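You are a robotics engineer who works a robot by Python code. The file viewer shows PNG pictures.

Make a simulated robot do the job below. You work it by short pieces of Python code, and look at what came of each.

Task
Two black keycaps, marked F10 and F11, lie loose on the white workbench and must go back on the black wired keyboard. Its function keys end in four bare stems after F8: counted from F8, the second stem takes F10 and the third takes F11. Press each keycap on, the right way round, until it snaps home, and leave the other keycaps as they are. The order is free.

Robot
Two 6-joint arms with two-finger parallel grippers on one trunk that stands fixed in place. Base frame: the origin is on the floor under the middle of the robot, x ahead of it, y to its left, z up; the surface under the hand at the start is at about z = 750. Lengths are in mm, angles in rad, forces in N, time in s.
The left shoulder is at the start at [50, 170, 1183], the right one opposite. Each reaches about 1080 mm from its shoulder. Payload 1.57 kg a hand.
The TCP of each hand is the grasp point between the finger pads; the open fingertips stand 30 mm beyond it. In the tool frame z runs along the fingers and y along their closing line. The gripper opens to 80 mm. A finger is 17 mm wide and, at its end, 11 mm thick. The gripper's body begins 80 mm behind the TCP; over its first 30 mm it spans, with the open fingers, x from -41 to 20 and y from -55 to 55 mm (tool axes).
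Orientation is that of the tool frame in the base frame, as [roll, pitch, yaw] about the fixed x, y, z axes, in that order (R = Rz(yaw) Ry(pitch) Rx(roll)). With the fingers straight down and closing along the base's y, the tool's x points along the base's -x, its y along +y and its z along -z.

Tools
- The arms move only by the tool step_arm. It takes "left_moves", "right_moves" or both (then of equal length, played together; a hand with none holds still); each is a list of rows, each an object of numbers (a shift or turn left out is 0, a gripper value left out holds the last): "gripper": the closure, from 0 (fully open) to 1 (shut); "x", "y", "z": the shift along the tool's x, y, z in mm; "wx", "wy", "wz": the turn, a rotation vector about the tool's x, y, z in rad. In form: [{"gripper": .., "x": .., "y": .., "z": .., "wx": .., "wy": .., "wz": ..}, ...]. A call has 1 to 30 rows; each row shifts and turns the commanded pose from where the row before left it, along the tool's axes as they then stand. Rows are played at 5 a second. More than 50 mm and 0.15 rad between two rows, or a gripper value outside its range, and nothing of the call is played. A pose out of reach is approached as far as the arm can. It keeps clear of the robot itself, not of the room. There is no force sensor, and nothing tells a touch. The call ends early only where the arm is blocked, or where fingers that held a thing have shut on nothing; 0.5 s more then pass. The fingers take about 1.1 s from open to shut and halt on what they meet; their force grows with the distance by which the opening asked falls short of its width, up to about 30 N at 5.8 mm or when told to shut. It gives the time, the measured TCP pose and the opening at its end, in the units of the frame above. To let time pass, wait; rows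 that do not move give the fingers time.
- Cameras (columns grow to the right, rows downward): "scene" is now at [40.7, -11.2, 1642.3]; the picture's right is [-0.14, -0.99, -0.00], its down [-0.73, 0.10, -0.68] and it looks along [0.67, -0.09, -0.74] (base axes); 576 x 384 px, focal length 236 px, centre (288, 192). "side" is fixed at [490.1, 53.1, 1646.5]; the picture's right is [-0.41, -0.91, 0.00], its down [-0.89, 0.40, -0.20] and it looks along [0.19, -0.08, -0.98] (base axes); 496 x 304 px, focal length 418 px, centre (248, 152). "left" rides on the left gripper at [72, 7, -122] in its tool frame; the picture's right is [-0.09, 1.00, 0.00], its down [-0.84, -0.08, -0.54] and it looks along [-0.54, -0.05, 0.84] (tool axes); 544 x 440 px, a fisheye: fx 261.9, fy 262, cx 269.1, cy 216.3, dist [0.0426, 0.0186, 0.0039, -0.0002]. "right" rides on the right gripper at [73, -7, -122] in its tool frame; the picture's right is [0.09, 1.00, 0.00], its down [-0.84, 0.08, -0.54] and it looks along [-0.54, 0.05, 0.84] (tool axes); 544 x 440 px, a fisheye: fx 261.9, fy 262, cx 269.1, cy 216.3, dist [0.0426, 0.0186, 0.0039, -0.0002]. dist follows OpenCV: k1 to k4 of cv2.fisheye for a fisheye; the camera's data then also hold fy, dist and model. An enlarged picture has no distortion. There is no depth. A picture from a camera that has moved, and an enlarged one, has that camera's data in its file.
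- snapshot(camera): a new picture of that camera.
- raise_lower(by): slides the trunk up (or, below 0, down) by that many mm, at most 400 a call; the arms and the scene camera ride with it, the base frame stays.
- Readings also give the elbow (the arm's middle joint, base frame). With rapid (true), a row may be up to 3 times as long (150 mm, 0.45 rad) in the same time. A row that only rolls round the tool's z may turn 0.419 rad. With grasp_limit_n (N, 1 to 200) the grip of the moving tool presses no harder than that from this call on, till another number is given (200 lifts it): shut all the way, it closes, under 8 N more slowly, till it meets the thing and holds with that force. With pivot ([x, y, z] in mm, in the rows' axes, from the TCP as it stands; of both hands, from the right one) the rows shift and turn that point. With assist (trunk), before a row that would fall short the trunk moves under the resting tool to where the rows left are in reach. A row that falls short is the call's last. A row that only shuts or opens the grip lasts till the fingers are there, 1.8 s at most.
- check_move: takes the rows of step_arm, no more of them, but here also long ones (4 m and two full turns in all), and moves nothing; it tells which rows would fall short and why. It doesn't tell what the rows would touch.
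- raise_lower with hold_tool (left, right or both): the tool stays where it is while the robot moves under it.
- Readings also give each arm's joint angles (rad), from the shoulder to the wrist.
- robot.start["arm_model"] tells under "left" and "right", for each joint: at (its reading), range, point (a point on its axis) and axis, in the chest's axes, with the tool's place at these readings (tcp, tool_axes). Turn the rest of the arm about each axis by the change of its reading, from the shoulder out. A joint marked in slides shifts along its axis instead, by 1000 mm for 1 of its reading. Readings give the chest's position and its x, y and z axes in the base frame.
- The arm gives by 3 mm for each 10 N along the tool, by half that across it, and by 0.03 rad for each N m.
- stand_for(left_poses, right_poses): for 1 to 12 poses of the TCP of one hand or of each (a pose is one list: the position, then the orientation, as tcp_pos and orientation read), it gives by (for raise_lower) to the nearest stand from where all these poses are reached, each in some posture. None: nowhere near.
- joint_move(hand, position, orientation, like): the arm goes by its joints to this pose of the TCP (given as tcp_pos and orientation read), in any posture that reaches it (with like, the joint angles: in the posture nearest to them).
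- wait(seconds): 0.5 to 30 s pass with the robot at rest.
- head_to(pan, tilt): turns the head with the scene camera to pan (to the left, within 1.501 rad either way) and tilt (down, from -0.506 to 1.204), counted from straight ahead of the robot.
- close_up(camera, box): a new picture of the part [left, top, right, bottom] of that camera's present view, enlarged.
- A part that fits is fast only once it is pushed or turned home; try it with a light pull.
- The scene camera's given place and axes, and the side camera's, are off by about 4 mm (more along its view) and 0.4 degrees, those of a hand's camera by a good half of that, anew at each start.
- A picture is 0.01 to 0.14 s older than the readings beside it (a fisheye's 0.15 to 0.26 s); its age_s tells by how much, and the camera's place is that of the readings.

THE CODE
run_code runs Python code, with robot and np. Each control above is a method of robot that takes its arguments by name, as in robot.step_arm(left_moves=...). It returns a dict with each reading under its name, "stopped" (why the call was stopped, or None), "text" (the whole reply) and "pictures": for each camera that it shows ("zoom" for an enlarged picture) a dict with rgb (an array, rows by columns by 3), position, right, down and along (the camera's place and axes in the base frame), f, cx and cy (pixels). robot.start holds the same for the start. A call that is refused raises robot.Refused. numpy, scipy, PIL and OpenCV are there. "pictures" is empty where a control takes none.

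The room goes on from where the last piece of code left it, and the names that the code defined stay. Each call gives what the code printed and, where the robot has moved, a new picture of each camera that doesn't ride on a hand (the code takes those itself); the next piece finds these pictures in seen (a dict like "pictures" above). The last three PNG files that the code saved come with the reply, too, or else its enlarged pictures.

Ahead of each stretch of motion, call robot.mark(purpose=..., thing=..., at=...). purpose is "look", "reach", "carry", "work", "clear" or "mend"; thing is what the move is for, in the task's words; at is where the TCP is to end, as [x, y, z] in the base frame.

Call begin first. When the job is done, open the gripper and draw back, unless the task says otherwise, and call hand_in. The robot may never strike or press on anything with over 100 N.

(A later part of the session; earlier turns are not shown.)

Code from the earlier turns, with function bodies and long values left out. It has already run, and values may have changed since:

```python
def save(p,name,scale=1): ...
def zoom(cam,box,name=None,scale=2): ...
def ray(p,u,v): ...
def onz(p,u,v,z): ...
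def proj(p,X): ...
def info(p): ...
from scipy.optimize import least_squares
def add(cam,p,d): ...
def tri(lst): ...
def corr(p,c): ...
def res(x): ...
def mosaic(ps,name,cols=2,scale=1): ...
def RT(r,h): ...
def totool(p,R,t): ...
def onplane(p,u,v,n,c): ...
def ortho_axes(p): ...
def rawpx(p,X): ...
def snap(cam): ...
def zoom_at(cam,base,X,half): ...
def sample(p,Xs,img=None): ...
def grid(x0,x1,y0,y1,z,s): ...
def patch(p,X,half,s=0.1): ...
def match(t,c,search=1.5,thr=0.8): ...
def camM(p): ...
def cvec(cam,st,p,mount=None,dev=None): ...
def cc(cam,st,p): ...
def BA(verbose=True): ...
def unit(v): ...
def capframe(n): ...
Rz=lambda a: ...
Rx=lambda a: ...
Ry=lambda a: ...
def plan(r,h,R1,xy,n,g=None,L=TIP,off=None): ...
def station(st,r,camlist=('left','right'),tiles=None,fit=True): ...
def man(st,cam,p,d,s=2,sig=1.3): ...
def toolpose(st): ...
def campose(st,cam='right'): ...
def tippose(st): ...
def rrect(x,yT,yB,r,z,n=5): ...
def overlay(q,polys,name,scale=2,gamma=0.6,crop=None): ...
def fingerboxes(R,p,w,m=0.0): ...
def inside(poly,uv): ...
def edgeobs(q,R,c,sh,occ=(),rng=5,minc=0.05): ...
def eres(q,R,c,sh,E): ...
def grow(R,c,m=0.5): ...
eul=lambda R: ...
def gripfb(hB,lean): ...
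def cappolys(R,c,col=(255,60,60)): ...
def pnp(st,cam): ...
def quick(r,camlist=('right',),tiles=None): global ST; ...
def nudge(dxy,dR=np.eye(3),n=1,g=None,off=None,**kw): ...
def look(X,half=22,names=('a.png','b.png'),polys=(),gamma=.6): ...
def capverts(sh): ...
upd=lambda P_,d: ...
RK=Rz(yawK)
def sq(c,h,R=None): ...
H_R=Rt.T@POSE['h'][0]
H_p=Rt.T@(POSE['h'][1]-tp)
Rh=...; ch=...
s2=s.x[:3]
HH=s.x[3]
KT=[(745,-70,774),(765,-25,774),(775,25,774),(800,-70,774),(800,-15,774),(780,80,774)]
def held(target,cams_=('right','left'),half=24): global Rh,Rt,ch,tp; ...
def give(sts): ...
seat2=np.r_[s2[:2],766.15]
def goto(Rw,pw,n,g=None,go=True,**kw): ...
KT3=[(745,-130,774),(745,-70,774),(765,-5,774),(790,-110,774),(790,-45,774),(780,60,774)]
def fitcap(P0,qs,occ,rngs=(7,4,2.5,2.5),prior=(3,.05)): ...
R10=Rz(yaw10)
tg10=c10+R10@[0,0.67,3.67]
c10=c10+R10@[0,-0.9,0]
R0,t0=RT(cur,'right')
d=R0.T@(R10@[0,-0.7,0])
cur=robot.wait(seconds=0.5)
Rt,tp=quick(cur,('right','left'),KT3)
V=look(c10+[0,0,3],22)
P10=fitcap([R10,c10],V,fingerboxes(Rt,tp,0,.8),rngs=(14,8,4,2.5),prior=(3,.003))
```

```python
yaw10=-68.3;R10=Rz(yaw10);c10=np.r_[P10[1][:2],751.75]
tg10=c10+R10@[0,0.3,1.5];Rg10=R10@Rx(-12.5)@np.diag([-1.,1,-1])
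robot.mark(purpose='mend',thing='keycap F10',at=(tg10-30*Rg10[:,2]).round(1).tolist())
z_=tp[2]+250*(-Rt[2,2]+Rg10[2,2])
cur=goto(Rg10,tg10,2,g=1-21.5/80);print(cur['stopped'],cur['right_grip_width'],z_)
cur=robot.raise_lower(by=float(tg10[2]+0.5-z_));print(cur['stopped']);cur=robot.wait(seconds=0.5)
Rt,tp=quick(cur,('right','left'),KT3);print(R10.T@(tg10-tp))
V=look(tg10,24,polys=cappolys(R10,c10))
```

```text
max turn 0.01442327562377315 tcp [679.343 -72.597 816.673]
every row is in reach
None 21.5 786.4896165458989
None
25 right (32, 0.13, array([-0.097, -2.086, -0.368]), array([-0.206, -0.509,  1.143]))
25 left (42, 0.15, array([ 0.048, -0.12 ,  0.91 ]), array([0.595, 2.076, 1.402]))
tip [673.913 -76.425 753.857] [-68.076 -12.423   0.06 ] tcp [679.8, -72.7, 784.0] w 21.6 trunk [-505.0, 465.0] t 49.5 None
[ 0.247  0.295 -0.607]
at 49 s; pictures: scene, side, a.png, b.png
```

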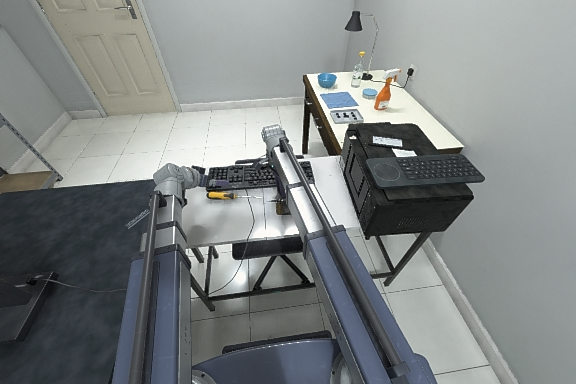

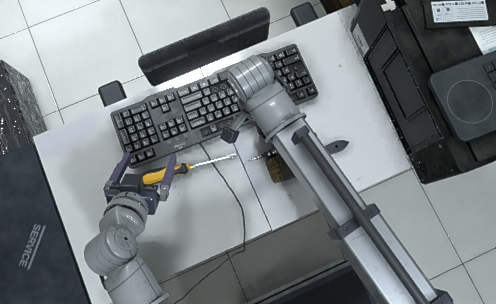

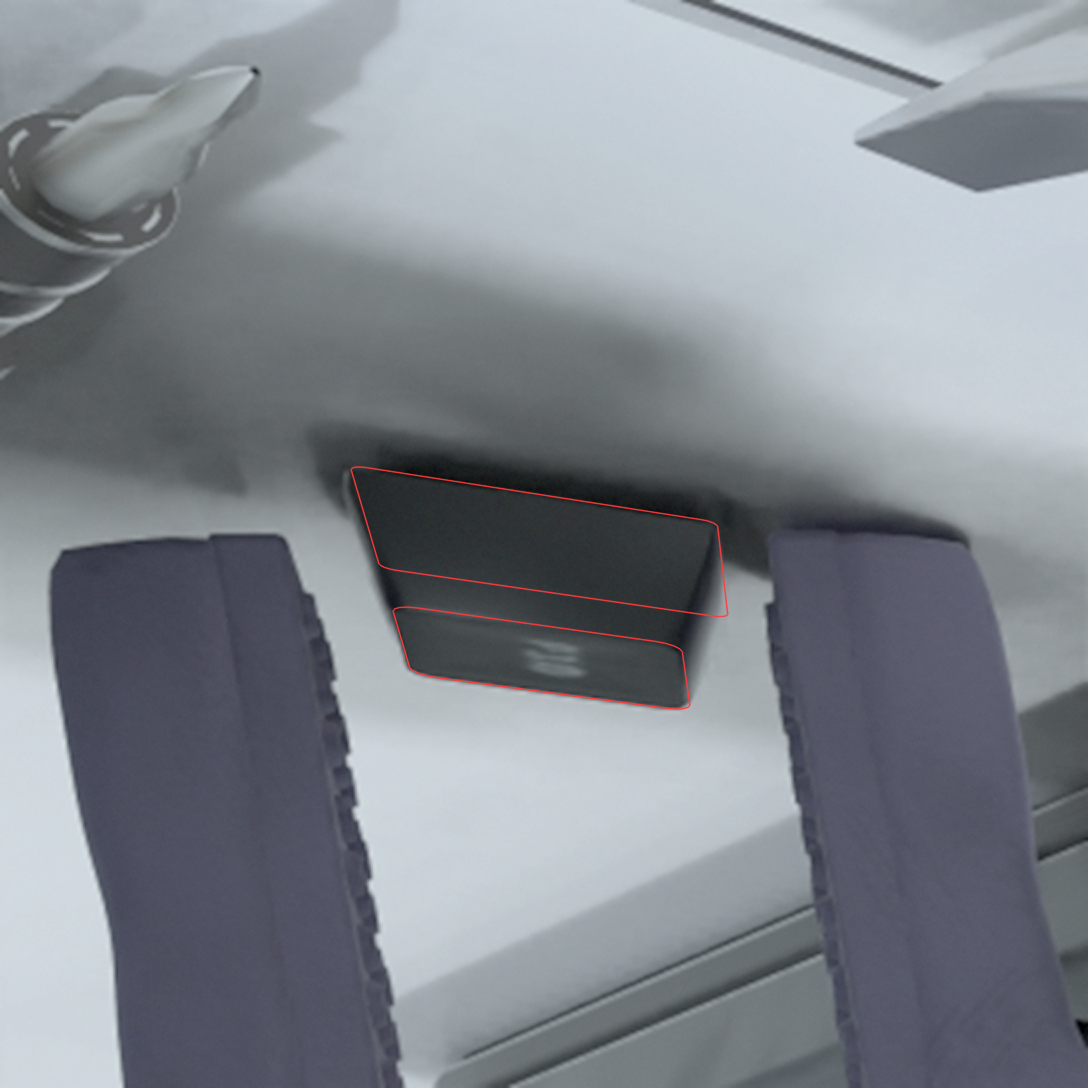

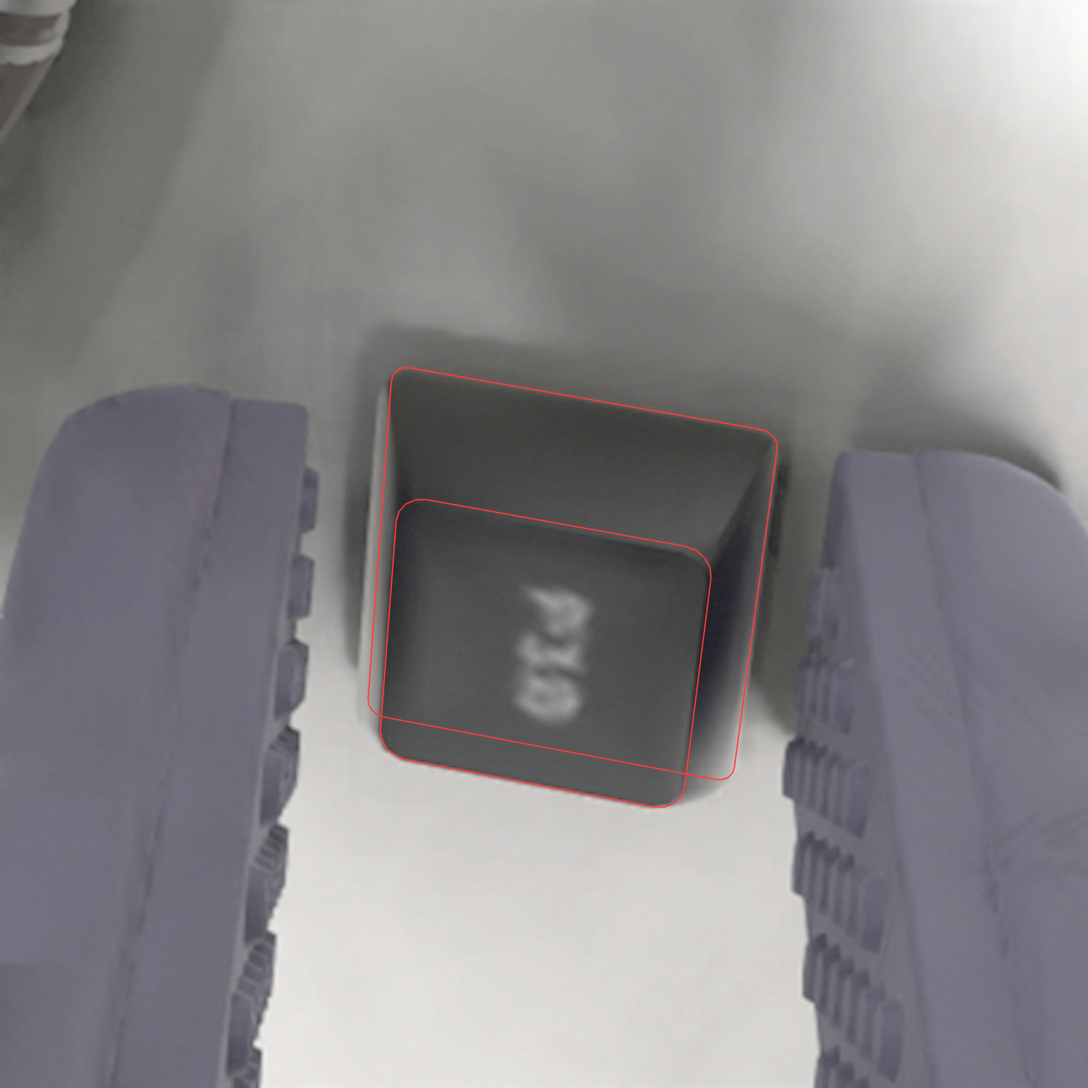

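```python
dR=R10@Rx(0.5)@R10.T
R0,t0=RT(cur,'right');o=np.array([0,0,30.]);rows,_=plan(cur,'right',dR@R0,(t0+R0@o)[:2]+(R10@[0.1,0.15,0])[:2],1,off=o)
cur=robot.step_arm(right_moves=rows+[{'gripper':1}],grasp_limit_n=5);print(cur['stopped'],cur['right_grip_width'])
cur=robot.wait(seconds=0.6)
Rt,tp=quick(cur,('right','left'),KT3);print(R10.T@(tg10-tp))
V=look(tg10,24,polys=cappolys(R10,c10))
```

```text
None 16.7
26 right (36, 0.17, array([ 0.159, -1.825,  0.117]), array([-0.204, -1.183,  1.091]))
26 left (37, 0.17, array([ 0.201, -0.114,  0.854]), array([0.461, 2.222, 1.106]))
tip [674.621 -76.339 753.302] [-68.109 -12.03   -0.134] tcp [680.1, -73.1, 783.2] w 16.7 trunk [-505.0, 465.0] t 51.1 None
[ 0.066 -0.395 -0.052]
at 51 s; pictures: scene, side, a.png, b.png
```

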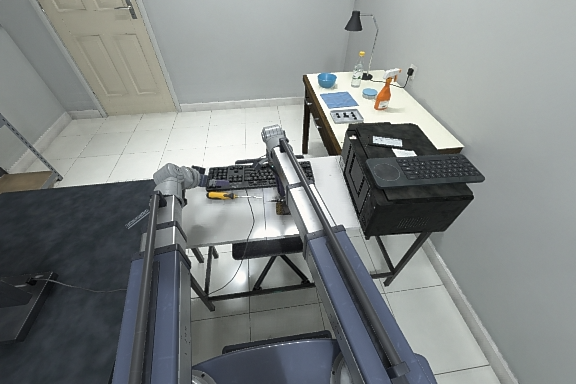

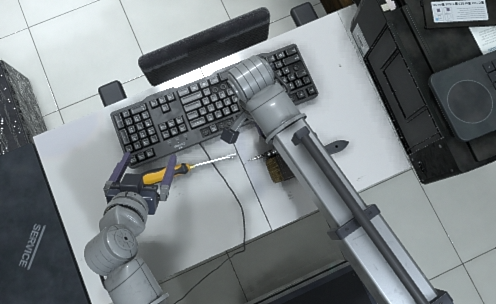

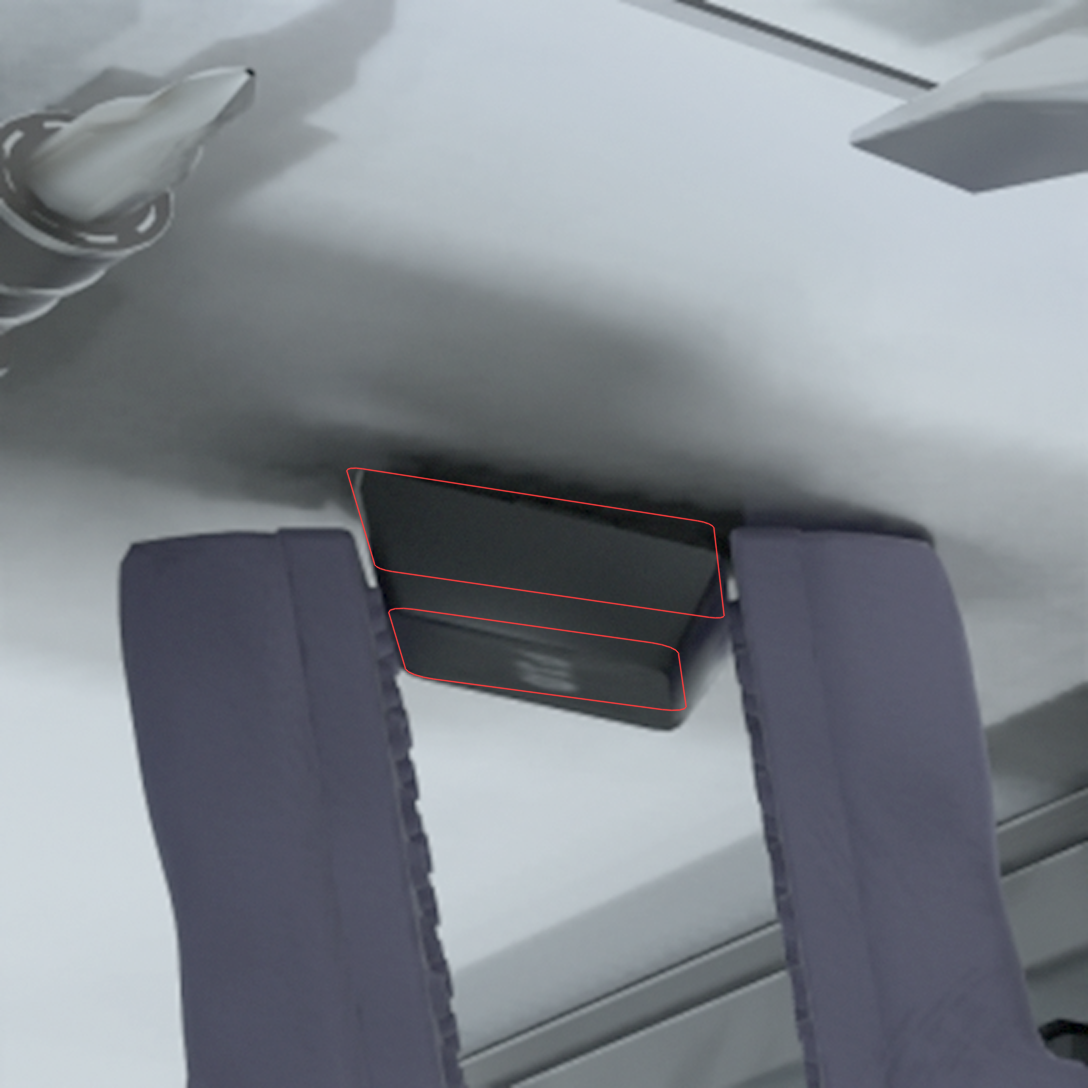

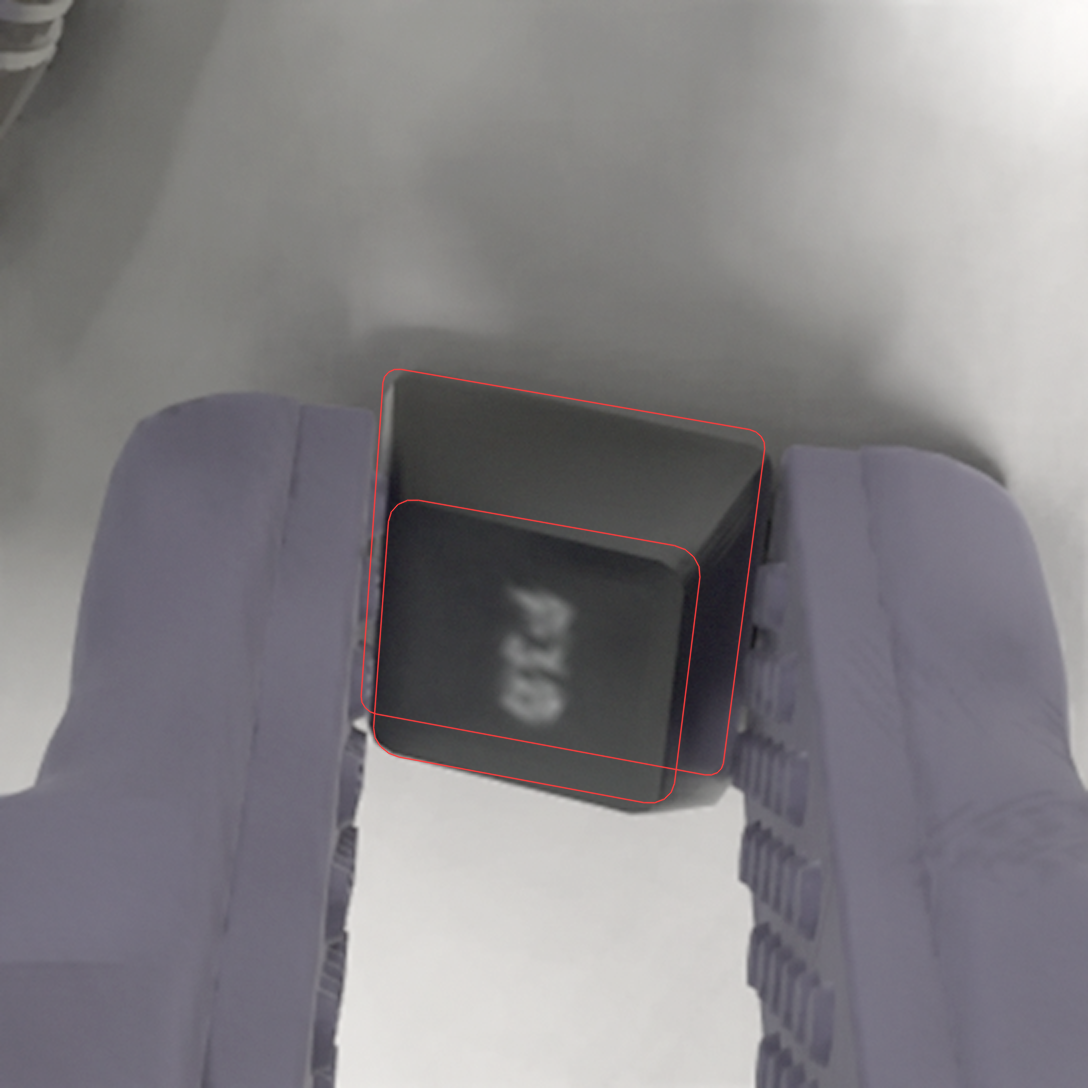

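```python
robot.mark(purpose='carry',thing='keycap F10',at=[727,6,801])
H_R0=Rt.T@R10@Rx(4.5);H_p0=Rt.T@(c10+R10@[0,.5,.7]-tp)
cur=robot.raise_lower(by=31);print(cur['stopped'])
cur=robot.wait(seconds=0.5)
Rt,tp=quick(cur,('right','left'),KT3)
V=look(tp,22)
if cur['right_grip_width']>14:
    PH=fitcap([Rt@H_R0,tp+Rt@H_p0],V,fingerboxes(Rt,tp,16.7,.4),rngs=(10,6,4,2.5),prior=(3,.1))
    H_R=Rt.T@PH[0];H_p=Rt.T@(PH[1]-tp);print(PH[0].T@(tp-PH[1]),H_p,H_p0)
    overlay(V[0],cappolys(*PH),'a.png');_=overlay(V[1],cappolys(*PH),'b.png')
```

```text
None
27 right (38, 0.31, array([-0.451, -1.06 ,  0.546]), array([ 0.714, -1.841,  1.252]))
27 left (34, 0.17, array([-0.667, -1.897,  0.859]), array([-1.073,  0.127,  2.962]))
tip [674.544 -76.949 784.27 ] [-68.103 -11.932  -0.122] tcp [678.7, -72.3, 814.8] w 16.7 trunk [-536.0, 434.0] t 52.7 None
fit [674.549 -76.752 783.795] [-68.088   6.878   0.634] [(119, 0.25), (130, 0.5)]
[ 0.175 -0.021  0.483] [0.181 0.175 0.449] [-0.063 -0.013  0.874]
at 53 s; pictures: scene, side, a.png, b.png
```

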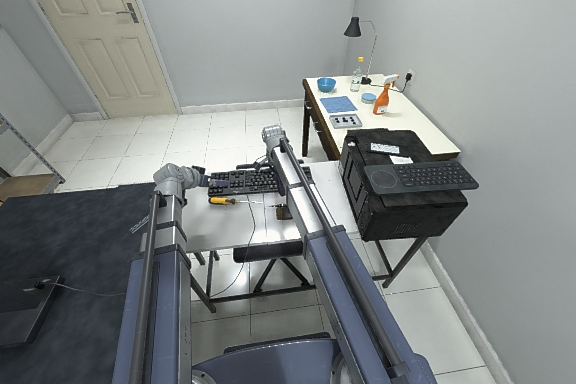

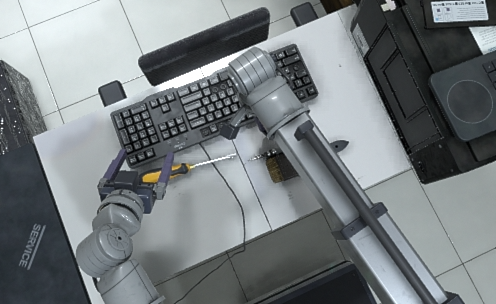

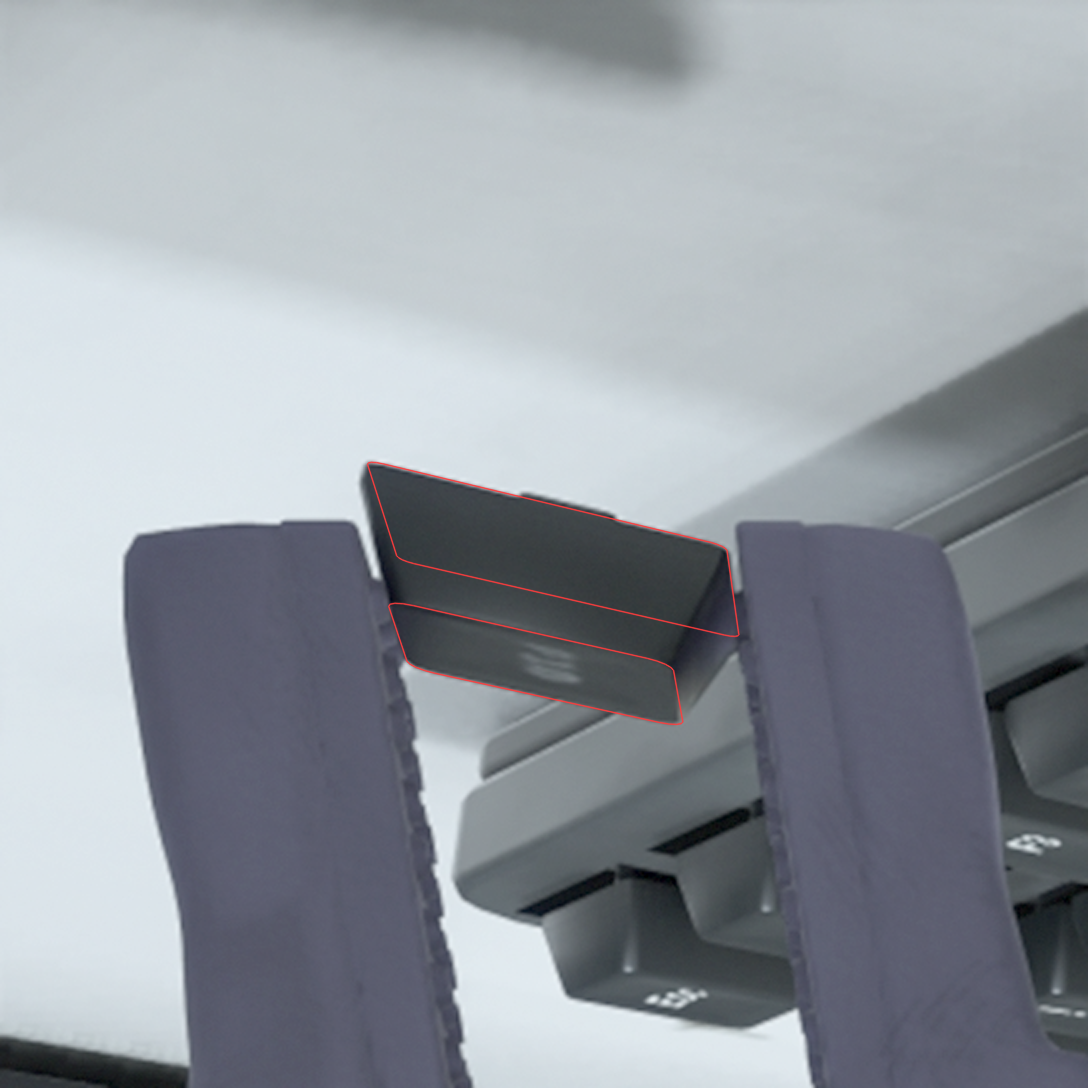

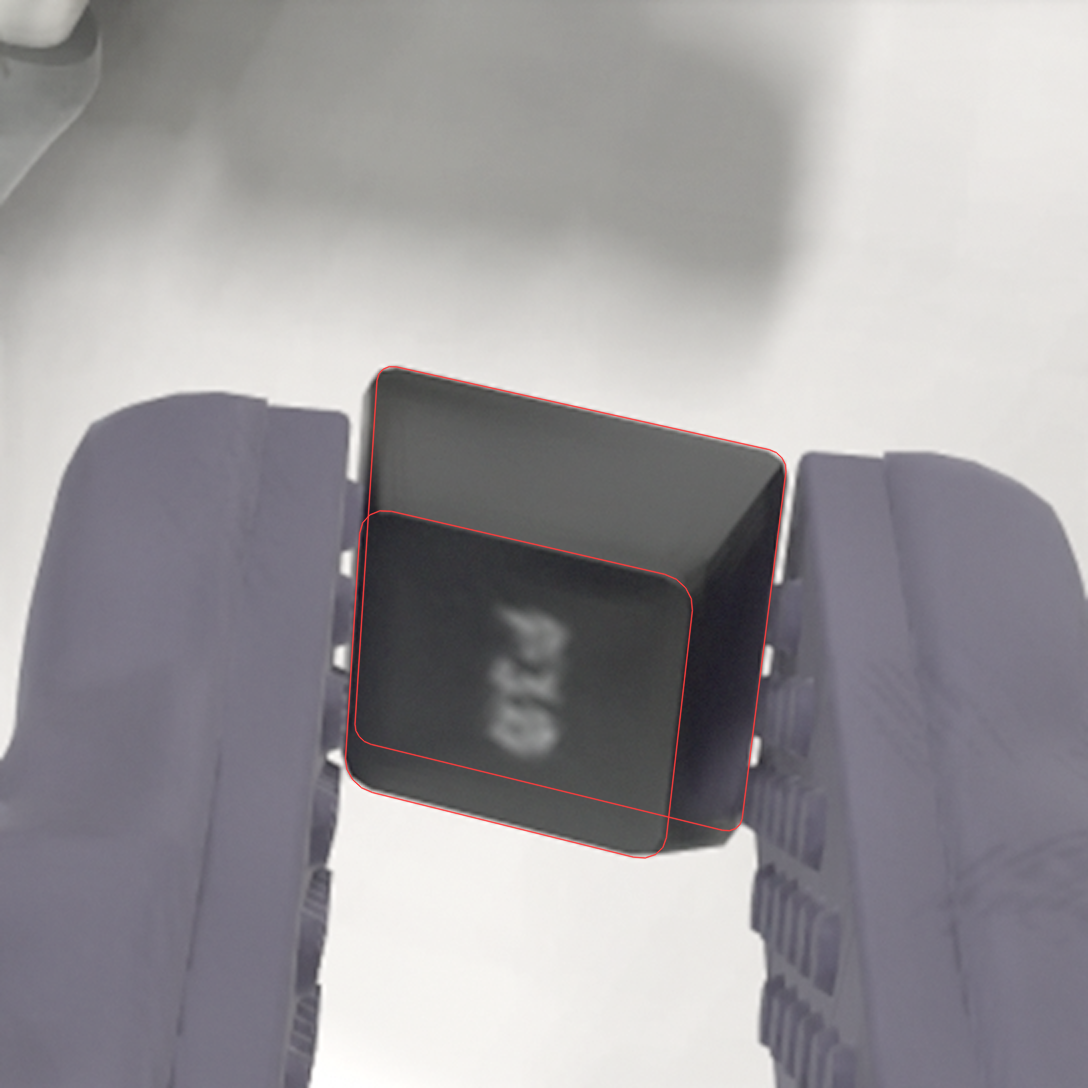

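```python
s=least_squares(lambda x:np.r_[proj(V[0],PH[1]+PH[0]@[-x[0],-x[0]+x[2],-x[1]])-[521/2,492/2],proj(V[0],PH[1]+PH[0]@[-x[0],x[0]+x[2],-x[1]])-[614/2,513/2]],[2.5,2.7,0]);print('peg',s.x,s.fun)
PEG=np.array([0,0,-2.7])
Rpl=RK@Rx(-14.5)@np.diag([-1.,1,-1])
Rc_=Rpl@H_R;print(eul(Rc_))
tgp=s2+RK@[-0.1,0.15,0]-Rc_@PEG-Rpl@H_p
cur=goto(Rpl,tgp,22);print(cur['stopped'])
cur=robot.wait(seconds=0.5)
def held(target,cams_=('right','left'),half=24):
    global Rt,tp,Rh,ch,togo
    Rt,tp=quick(cur,cams_,KT)
    Rh,ch=Rt@H_R,tp+Rt@H_p;togo=RK.T@(target-(ch+Rh@PEG));print('cap',ch,eul(Rh),'peg tip to go',togo)
    pl=lambda y:tp[2]-((target+RK@[0,y,0]-tp)[:2]@Rt[:2,2])/Rt[2,2]
    print('clear: case',(pl(15.85)-765.6).round(2),'next row',(pl(-17.9)-774.1).round(2))
    return look(np.r_[target[:2],(target[2]+ch[2])/2+4],half,polys=cappolys(Rh,ch)+[(sq(ch+Rh@PEG,2.3,Rh),(255,255,0))]+[(sq(s2+RK@[19.07*i,0,0],HH),(60,255,60)) for i in(-1,0)])
V=held(s2,half=28)
```

```text
peg [ 2.329  2.698 -0.095] [ 0.077 -0.322 -0.078  0.325]
[88.076  4.31   0.753]
max turn 0.14197277020447777 tcp [724.491   8.604 817.067]
every row is in reach
None
28 right (36, 0.25, array([ 1.739, -0.055, -0.702]), array([ 0.063, -0.492,  2.395]))
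28 left (39, 0.21, array([-0.886, -1.828,  0.999]), array([-0.505, -0.282,  2.912]))
tip [734.698   6.693 786.787] [ 87.668 -14.371  -0.083] tcp [727.5, 8.2, 816.9] w 16.7 trunk [-536.0, 434.0] t 58.0 None
cap [734.632   6.515 786.308] [87.671  4.439  0.672] peg tip to go [ -0.567   0.863 -17.325]
clear: case 16.84 next row 16.98
at 58 s; pictures: scene, side, a.png, b.png
```

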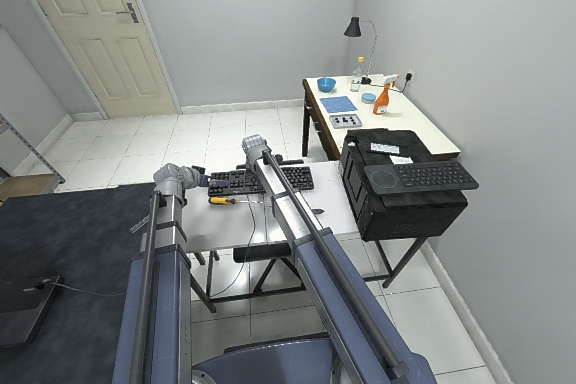

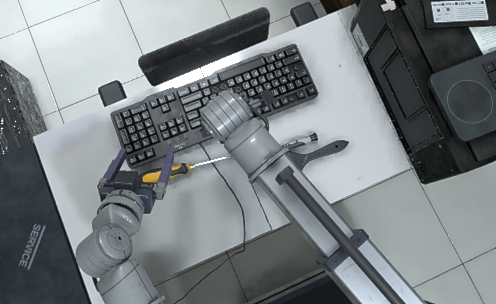

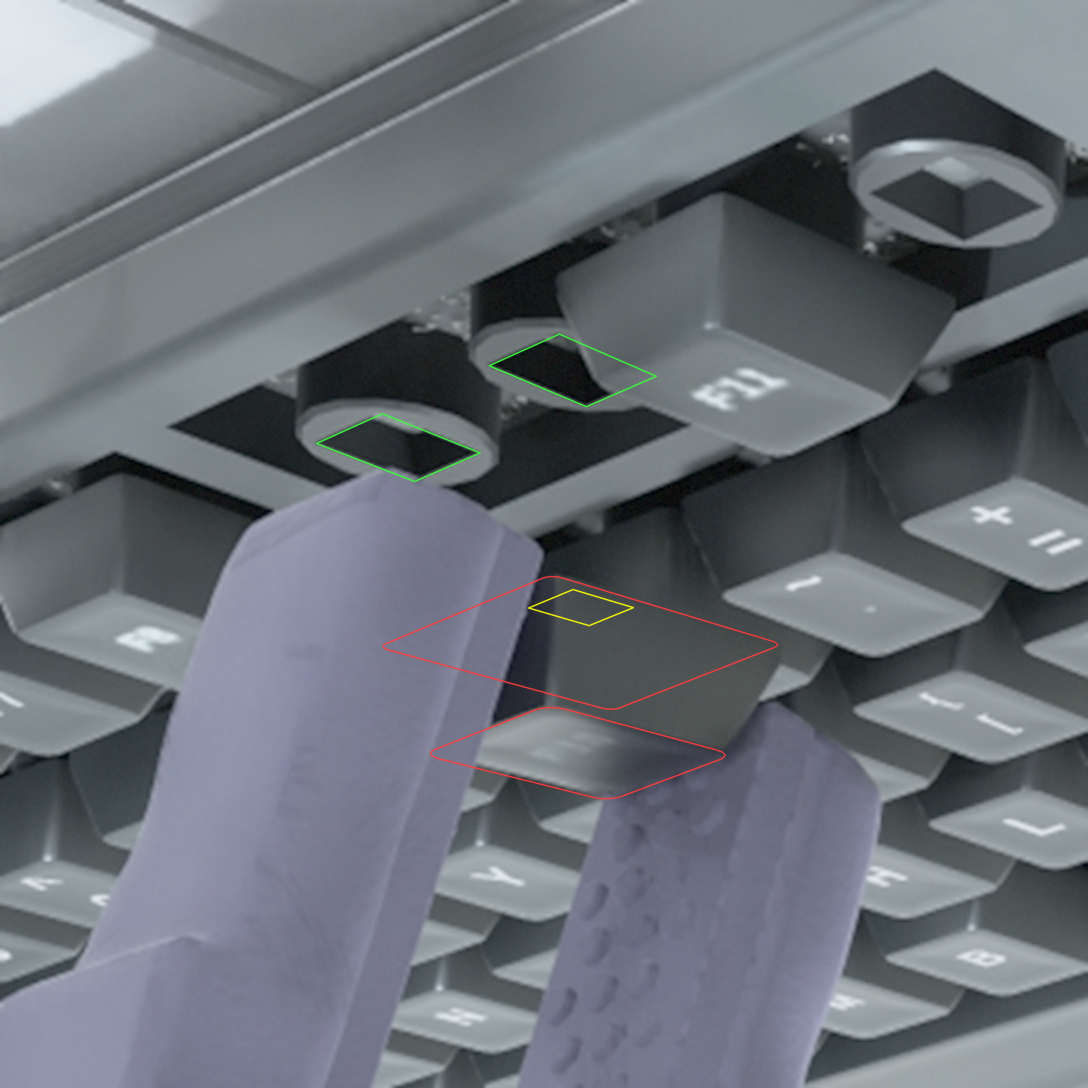

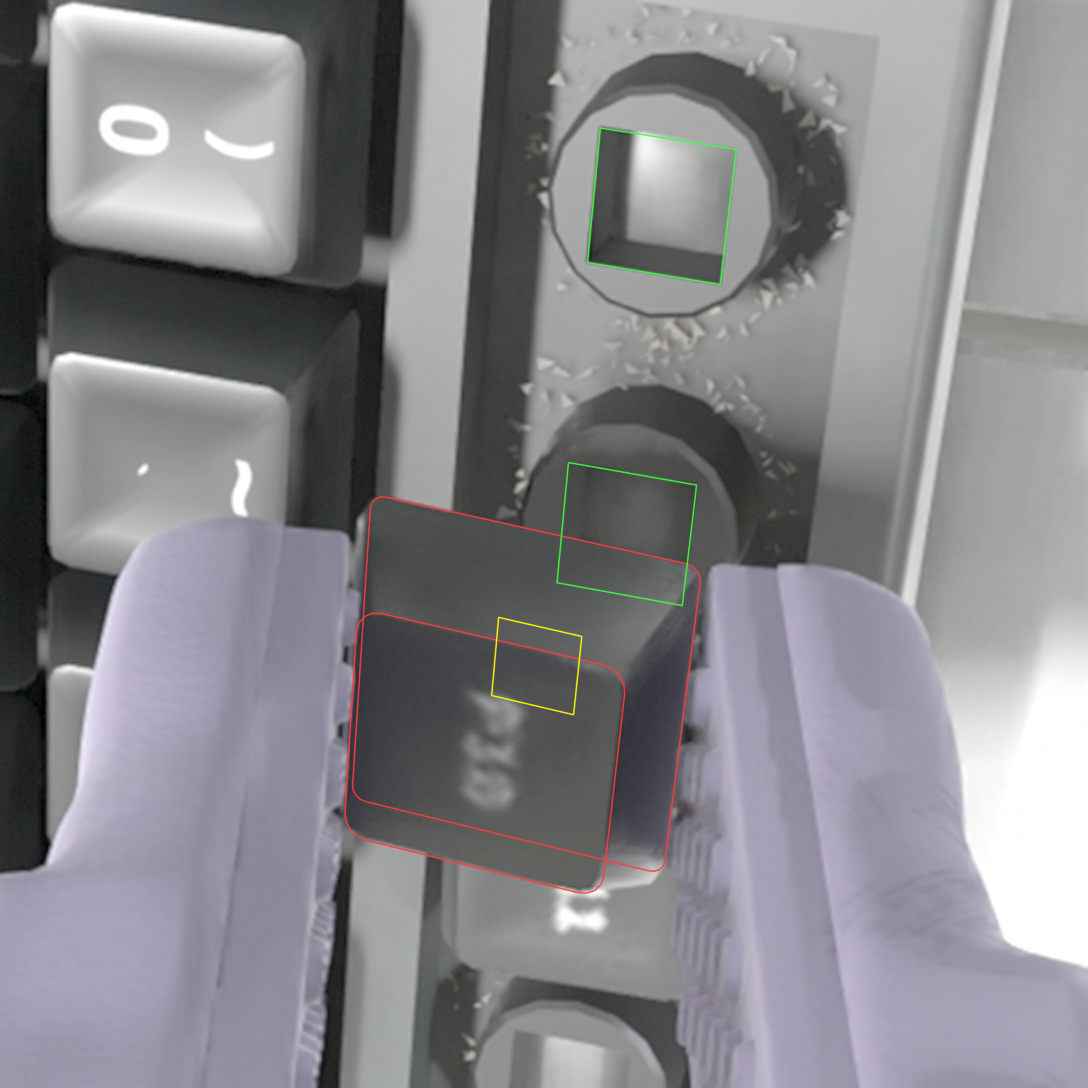

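```python
cur=nudge(RK@[-0.6,0.95,0],Rz(0.4));print(cur['stopped'])
cur=robot.raise_lower(by=-16.4);print(cur['stopped']);cur=robot.wait(seconds=0.5)
V=held(s2)
```

```text
None
None
29 right (36, 0.33, array([ 0.743,  0.067, -0.21 ]), array([-1.21 , -0.521,  2.055]))
29 left (39, 0.26, array([-1.675, -1.847, -0.654]), array([-0.408, -0.283,  1.791]))
tip [733.6     6.62  770.358] [ 88.163 -14.337  -0.086] tcp [725.9, 9.0, 800.4] w 16.7 trunk [-519.0, 451.0] t 59.9 None
cap [733.536   6.441 769.88 ] [88.167  4.473  0.669] peg tip to go [-0.454 -0.231 -0.897]
clear: case 0.7 next row 0.82
at 60 s; pictures: scene, side, a.png, b.png
```

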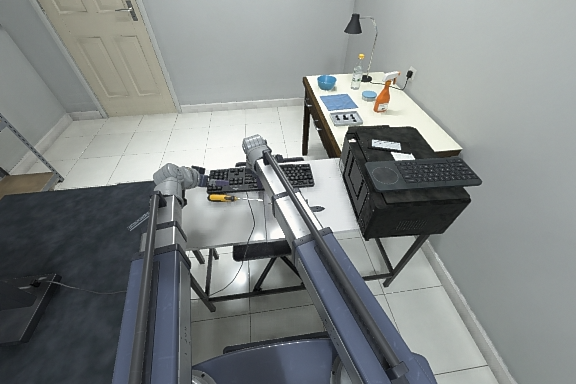

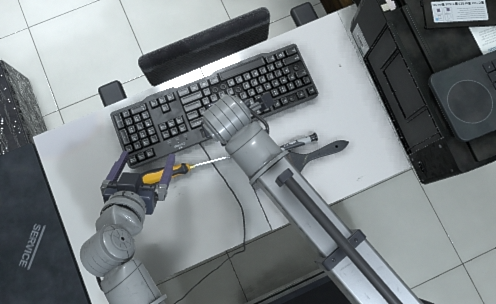

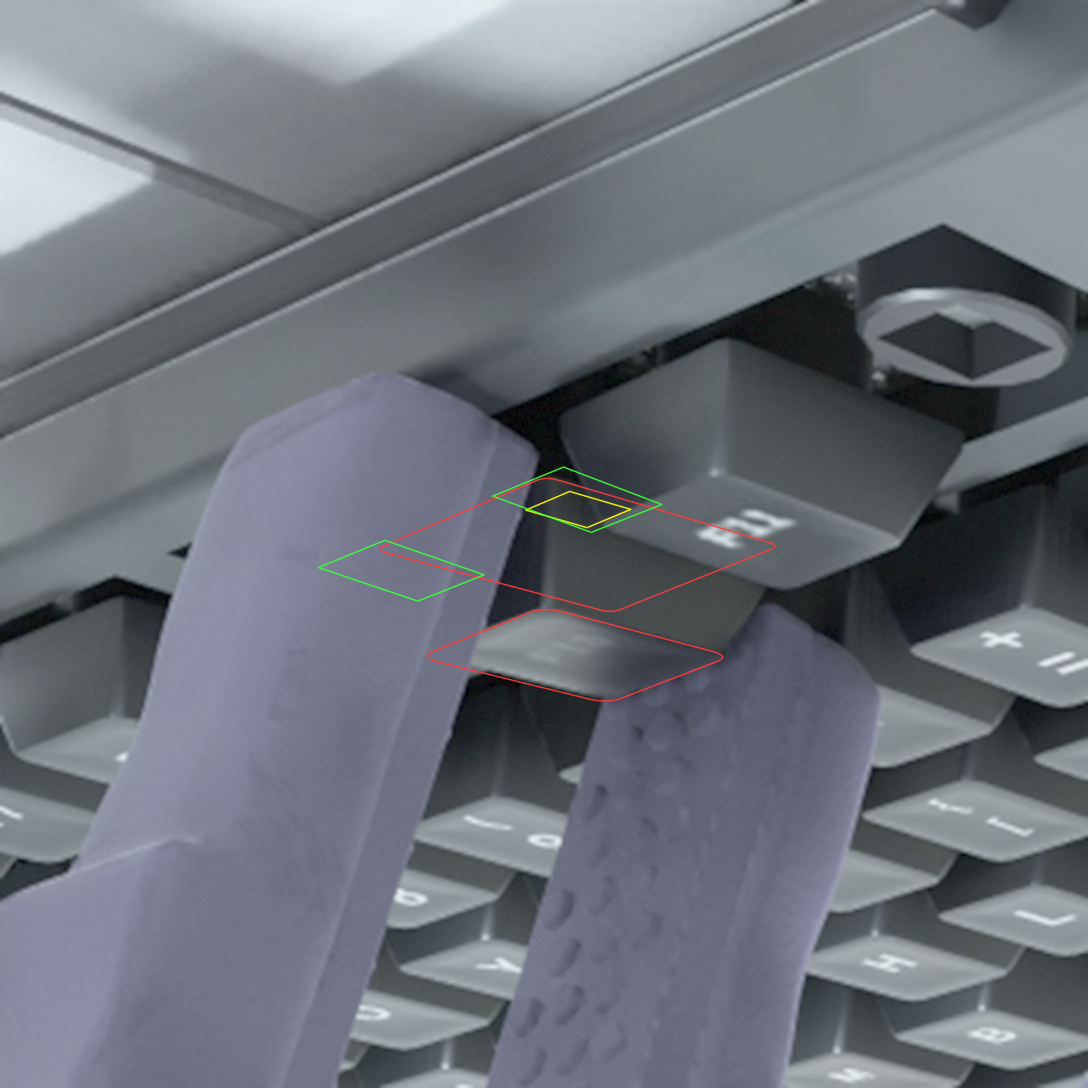

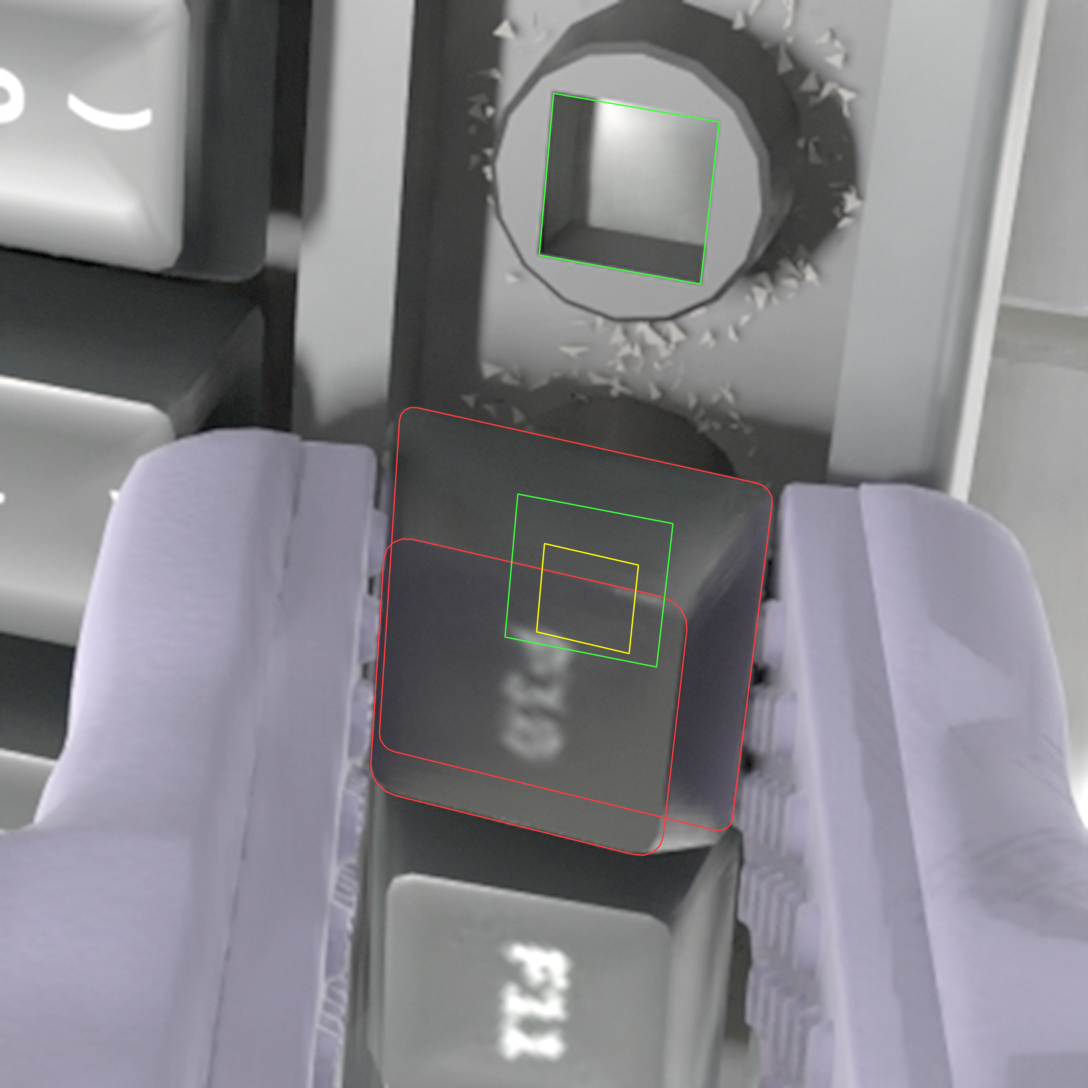

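```python
try:
    cur=robot.raise_lower(by=-0.7);print(cur['stopped']);cur=robot.wait(seconds=0.5)
    V=held(s2)
except robot.Refused as e: print('refused',e)
if np.abs(togo[:2]).max()<0.6 and togo[2]>-0.7:
    cur=robot.step_arm(right_moves=[{'gripper':1-20.5/80}]);print(cur['stopped'],cur['right_grip_width'])
    cur=robot.wait(seconds=0.5)
    Rt,tp=quick(cur,('right','left'),KT)
    V=look(s2+[0,0,6],24,polys=cappolys(RK,seat2+[0,0,1.25]))
```

```text
None
30 right (36, 0.21, array([ 0.702,  0.103, -0.246]), array([-1.048, -0.611,  1.953]))
30 left (39, 0.24, array([-1.698, -1.879, -0.636]), array([-0.354, -0.217,  1.828]))
tip [733.582   6.572 770.336] [ 88.154 -14.342  -0.094] tcp [725.9, 8.9, 800.4] w 16.7 trunk [-519.0, 451.0] t 60.8 None
cap [733.518   6.393 769.857] [88.161  4.468  0.661] peg tip to go [-0.407 -0.247 -0.874]
clear: case 0.68 next row 0.81
at 61 s; pictures: scene, side, a.png, b.png
```

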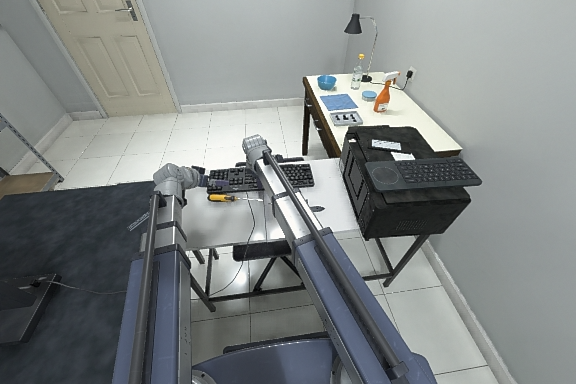

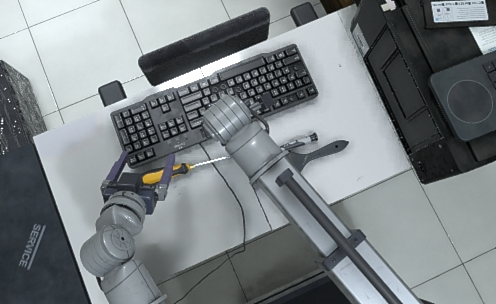

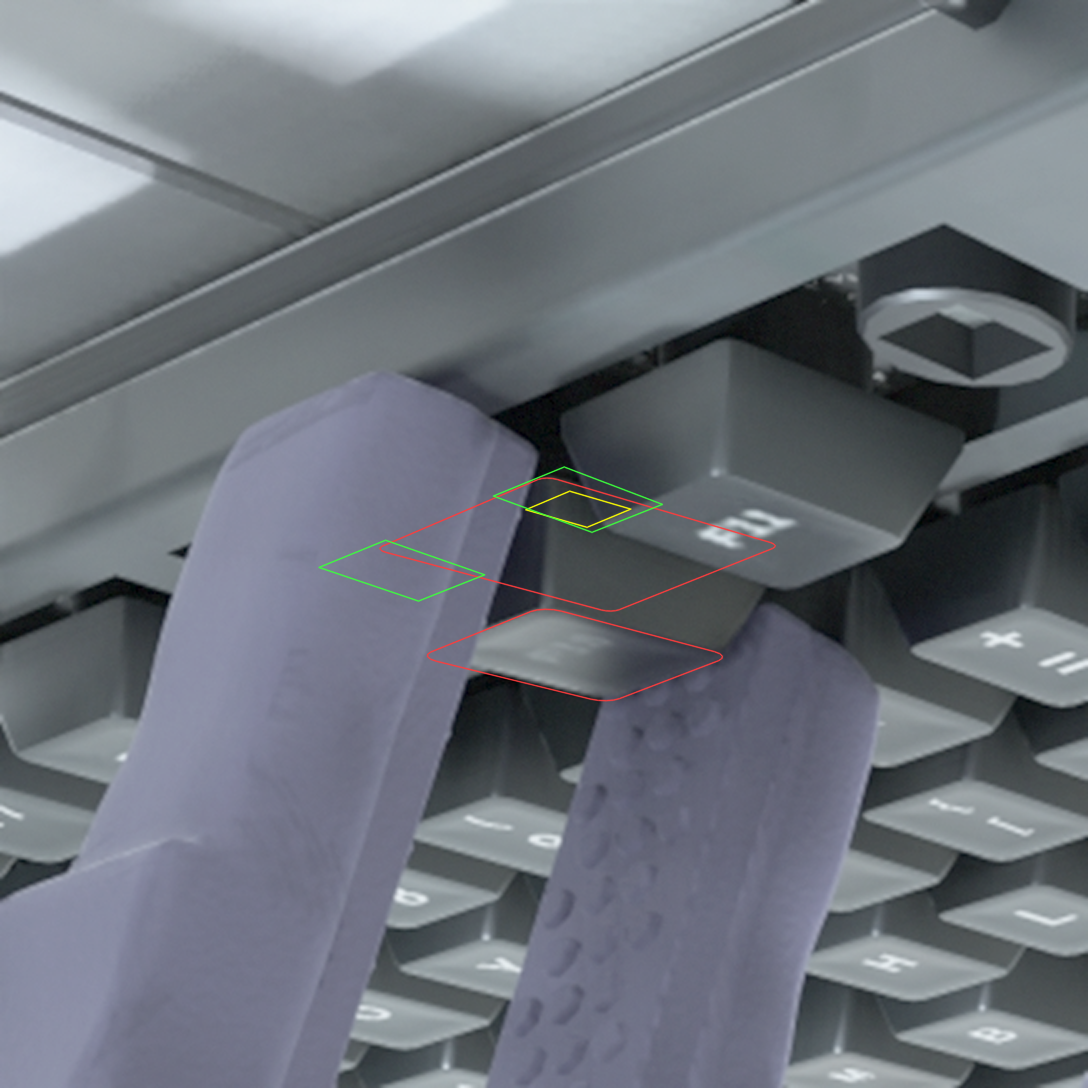

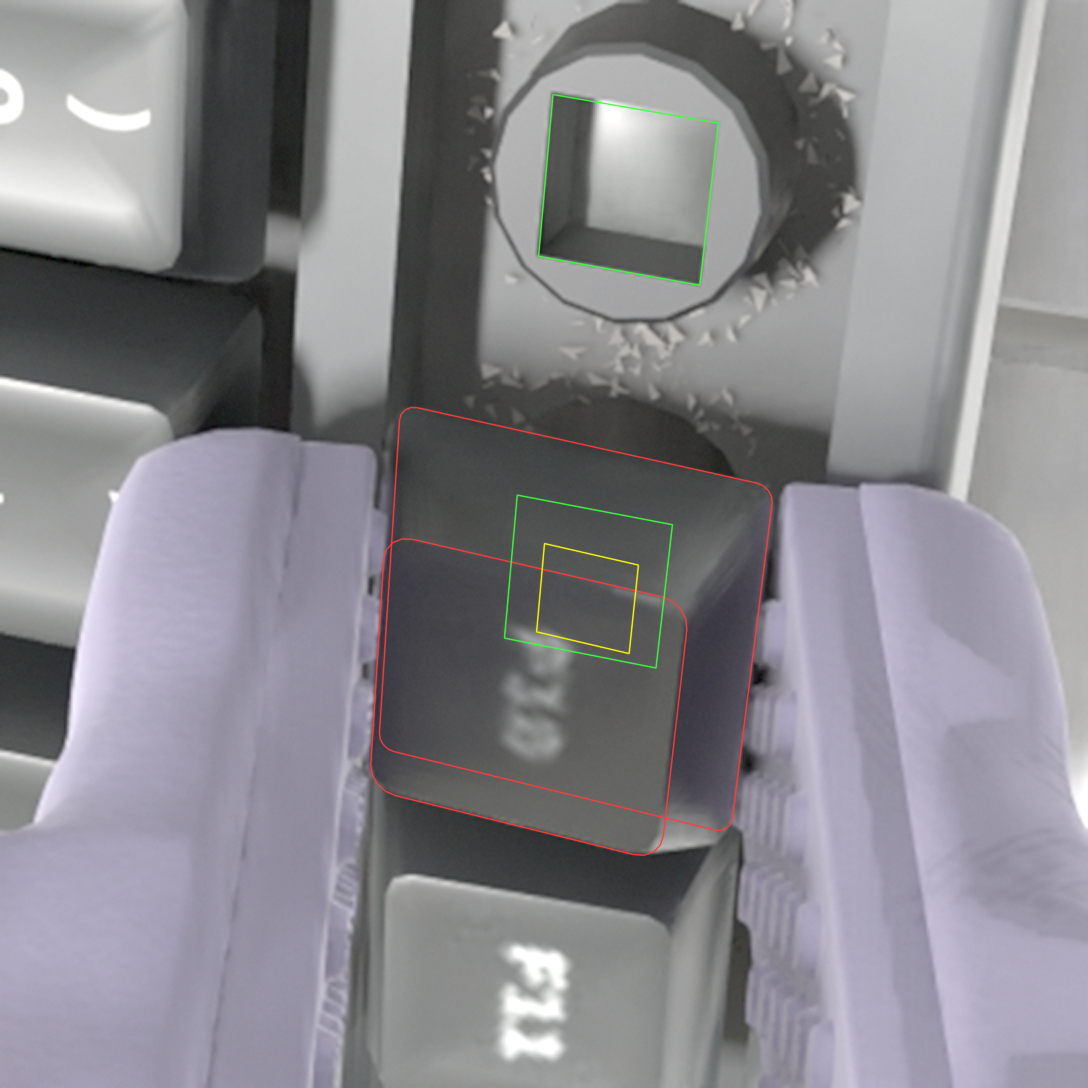

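```python
cur=robot.step_arm(right_moves=[{'gripper':1-21/80}]);print(cur['stopped'],cur['right_grip_width'])
cur=robot.wait(seconds=0.5)
Rt,tp=quick(cur,('right','left'),KT)
V=look(s2+[0,0,6],24,polys=cappolys(RK,seat2+[0,0,1.25]))
```

```text
None 21.0
31 right (36, 0.24, array([ 0.77 ,  0.137, -0.214]), array([-1.358, -0.344,  1.82 ]))
31 left (50, 0.23, array([-1.714, -1.91 , -0.622]), array([-0.302, -0.206,  1.869]))
tip [733.129   6.315 770.295] [ 88.157 -14.293  -0.058] tcp [725.5, 8.7, 800.4] w 21.0 trunk [-519.0, 451.0] t 62.1 None
at 62 s; pictures: scene, side, a.png, b.png
```

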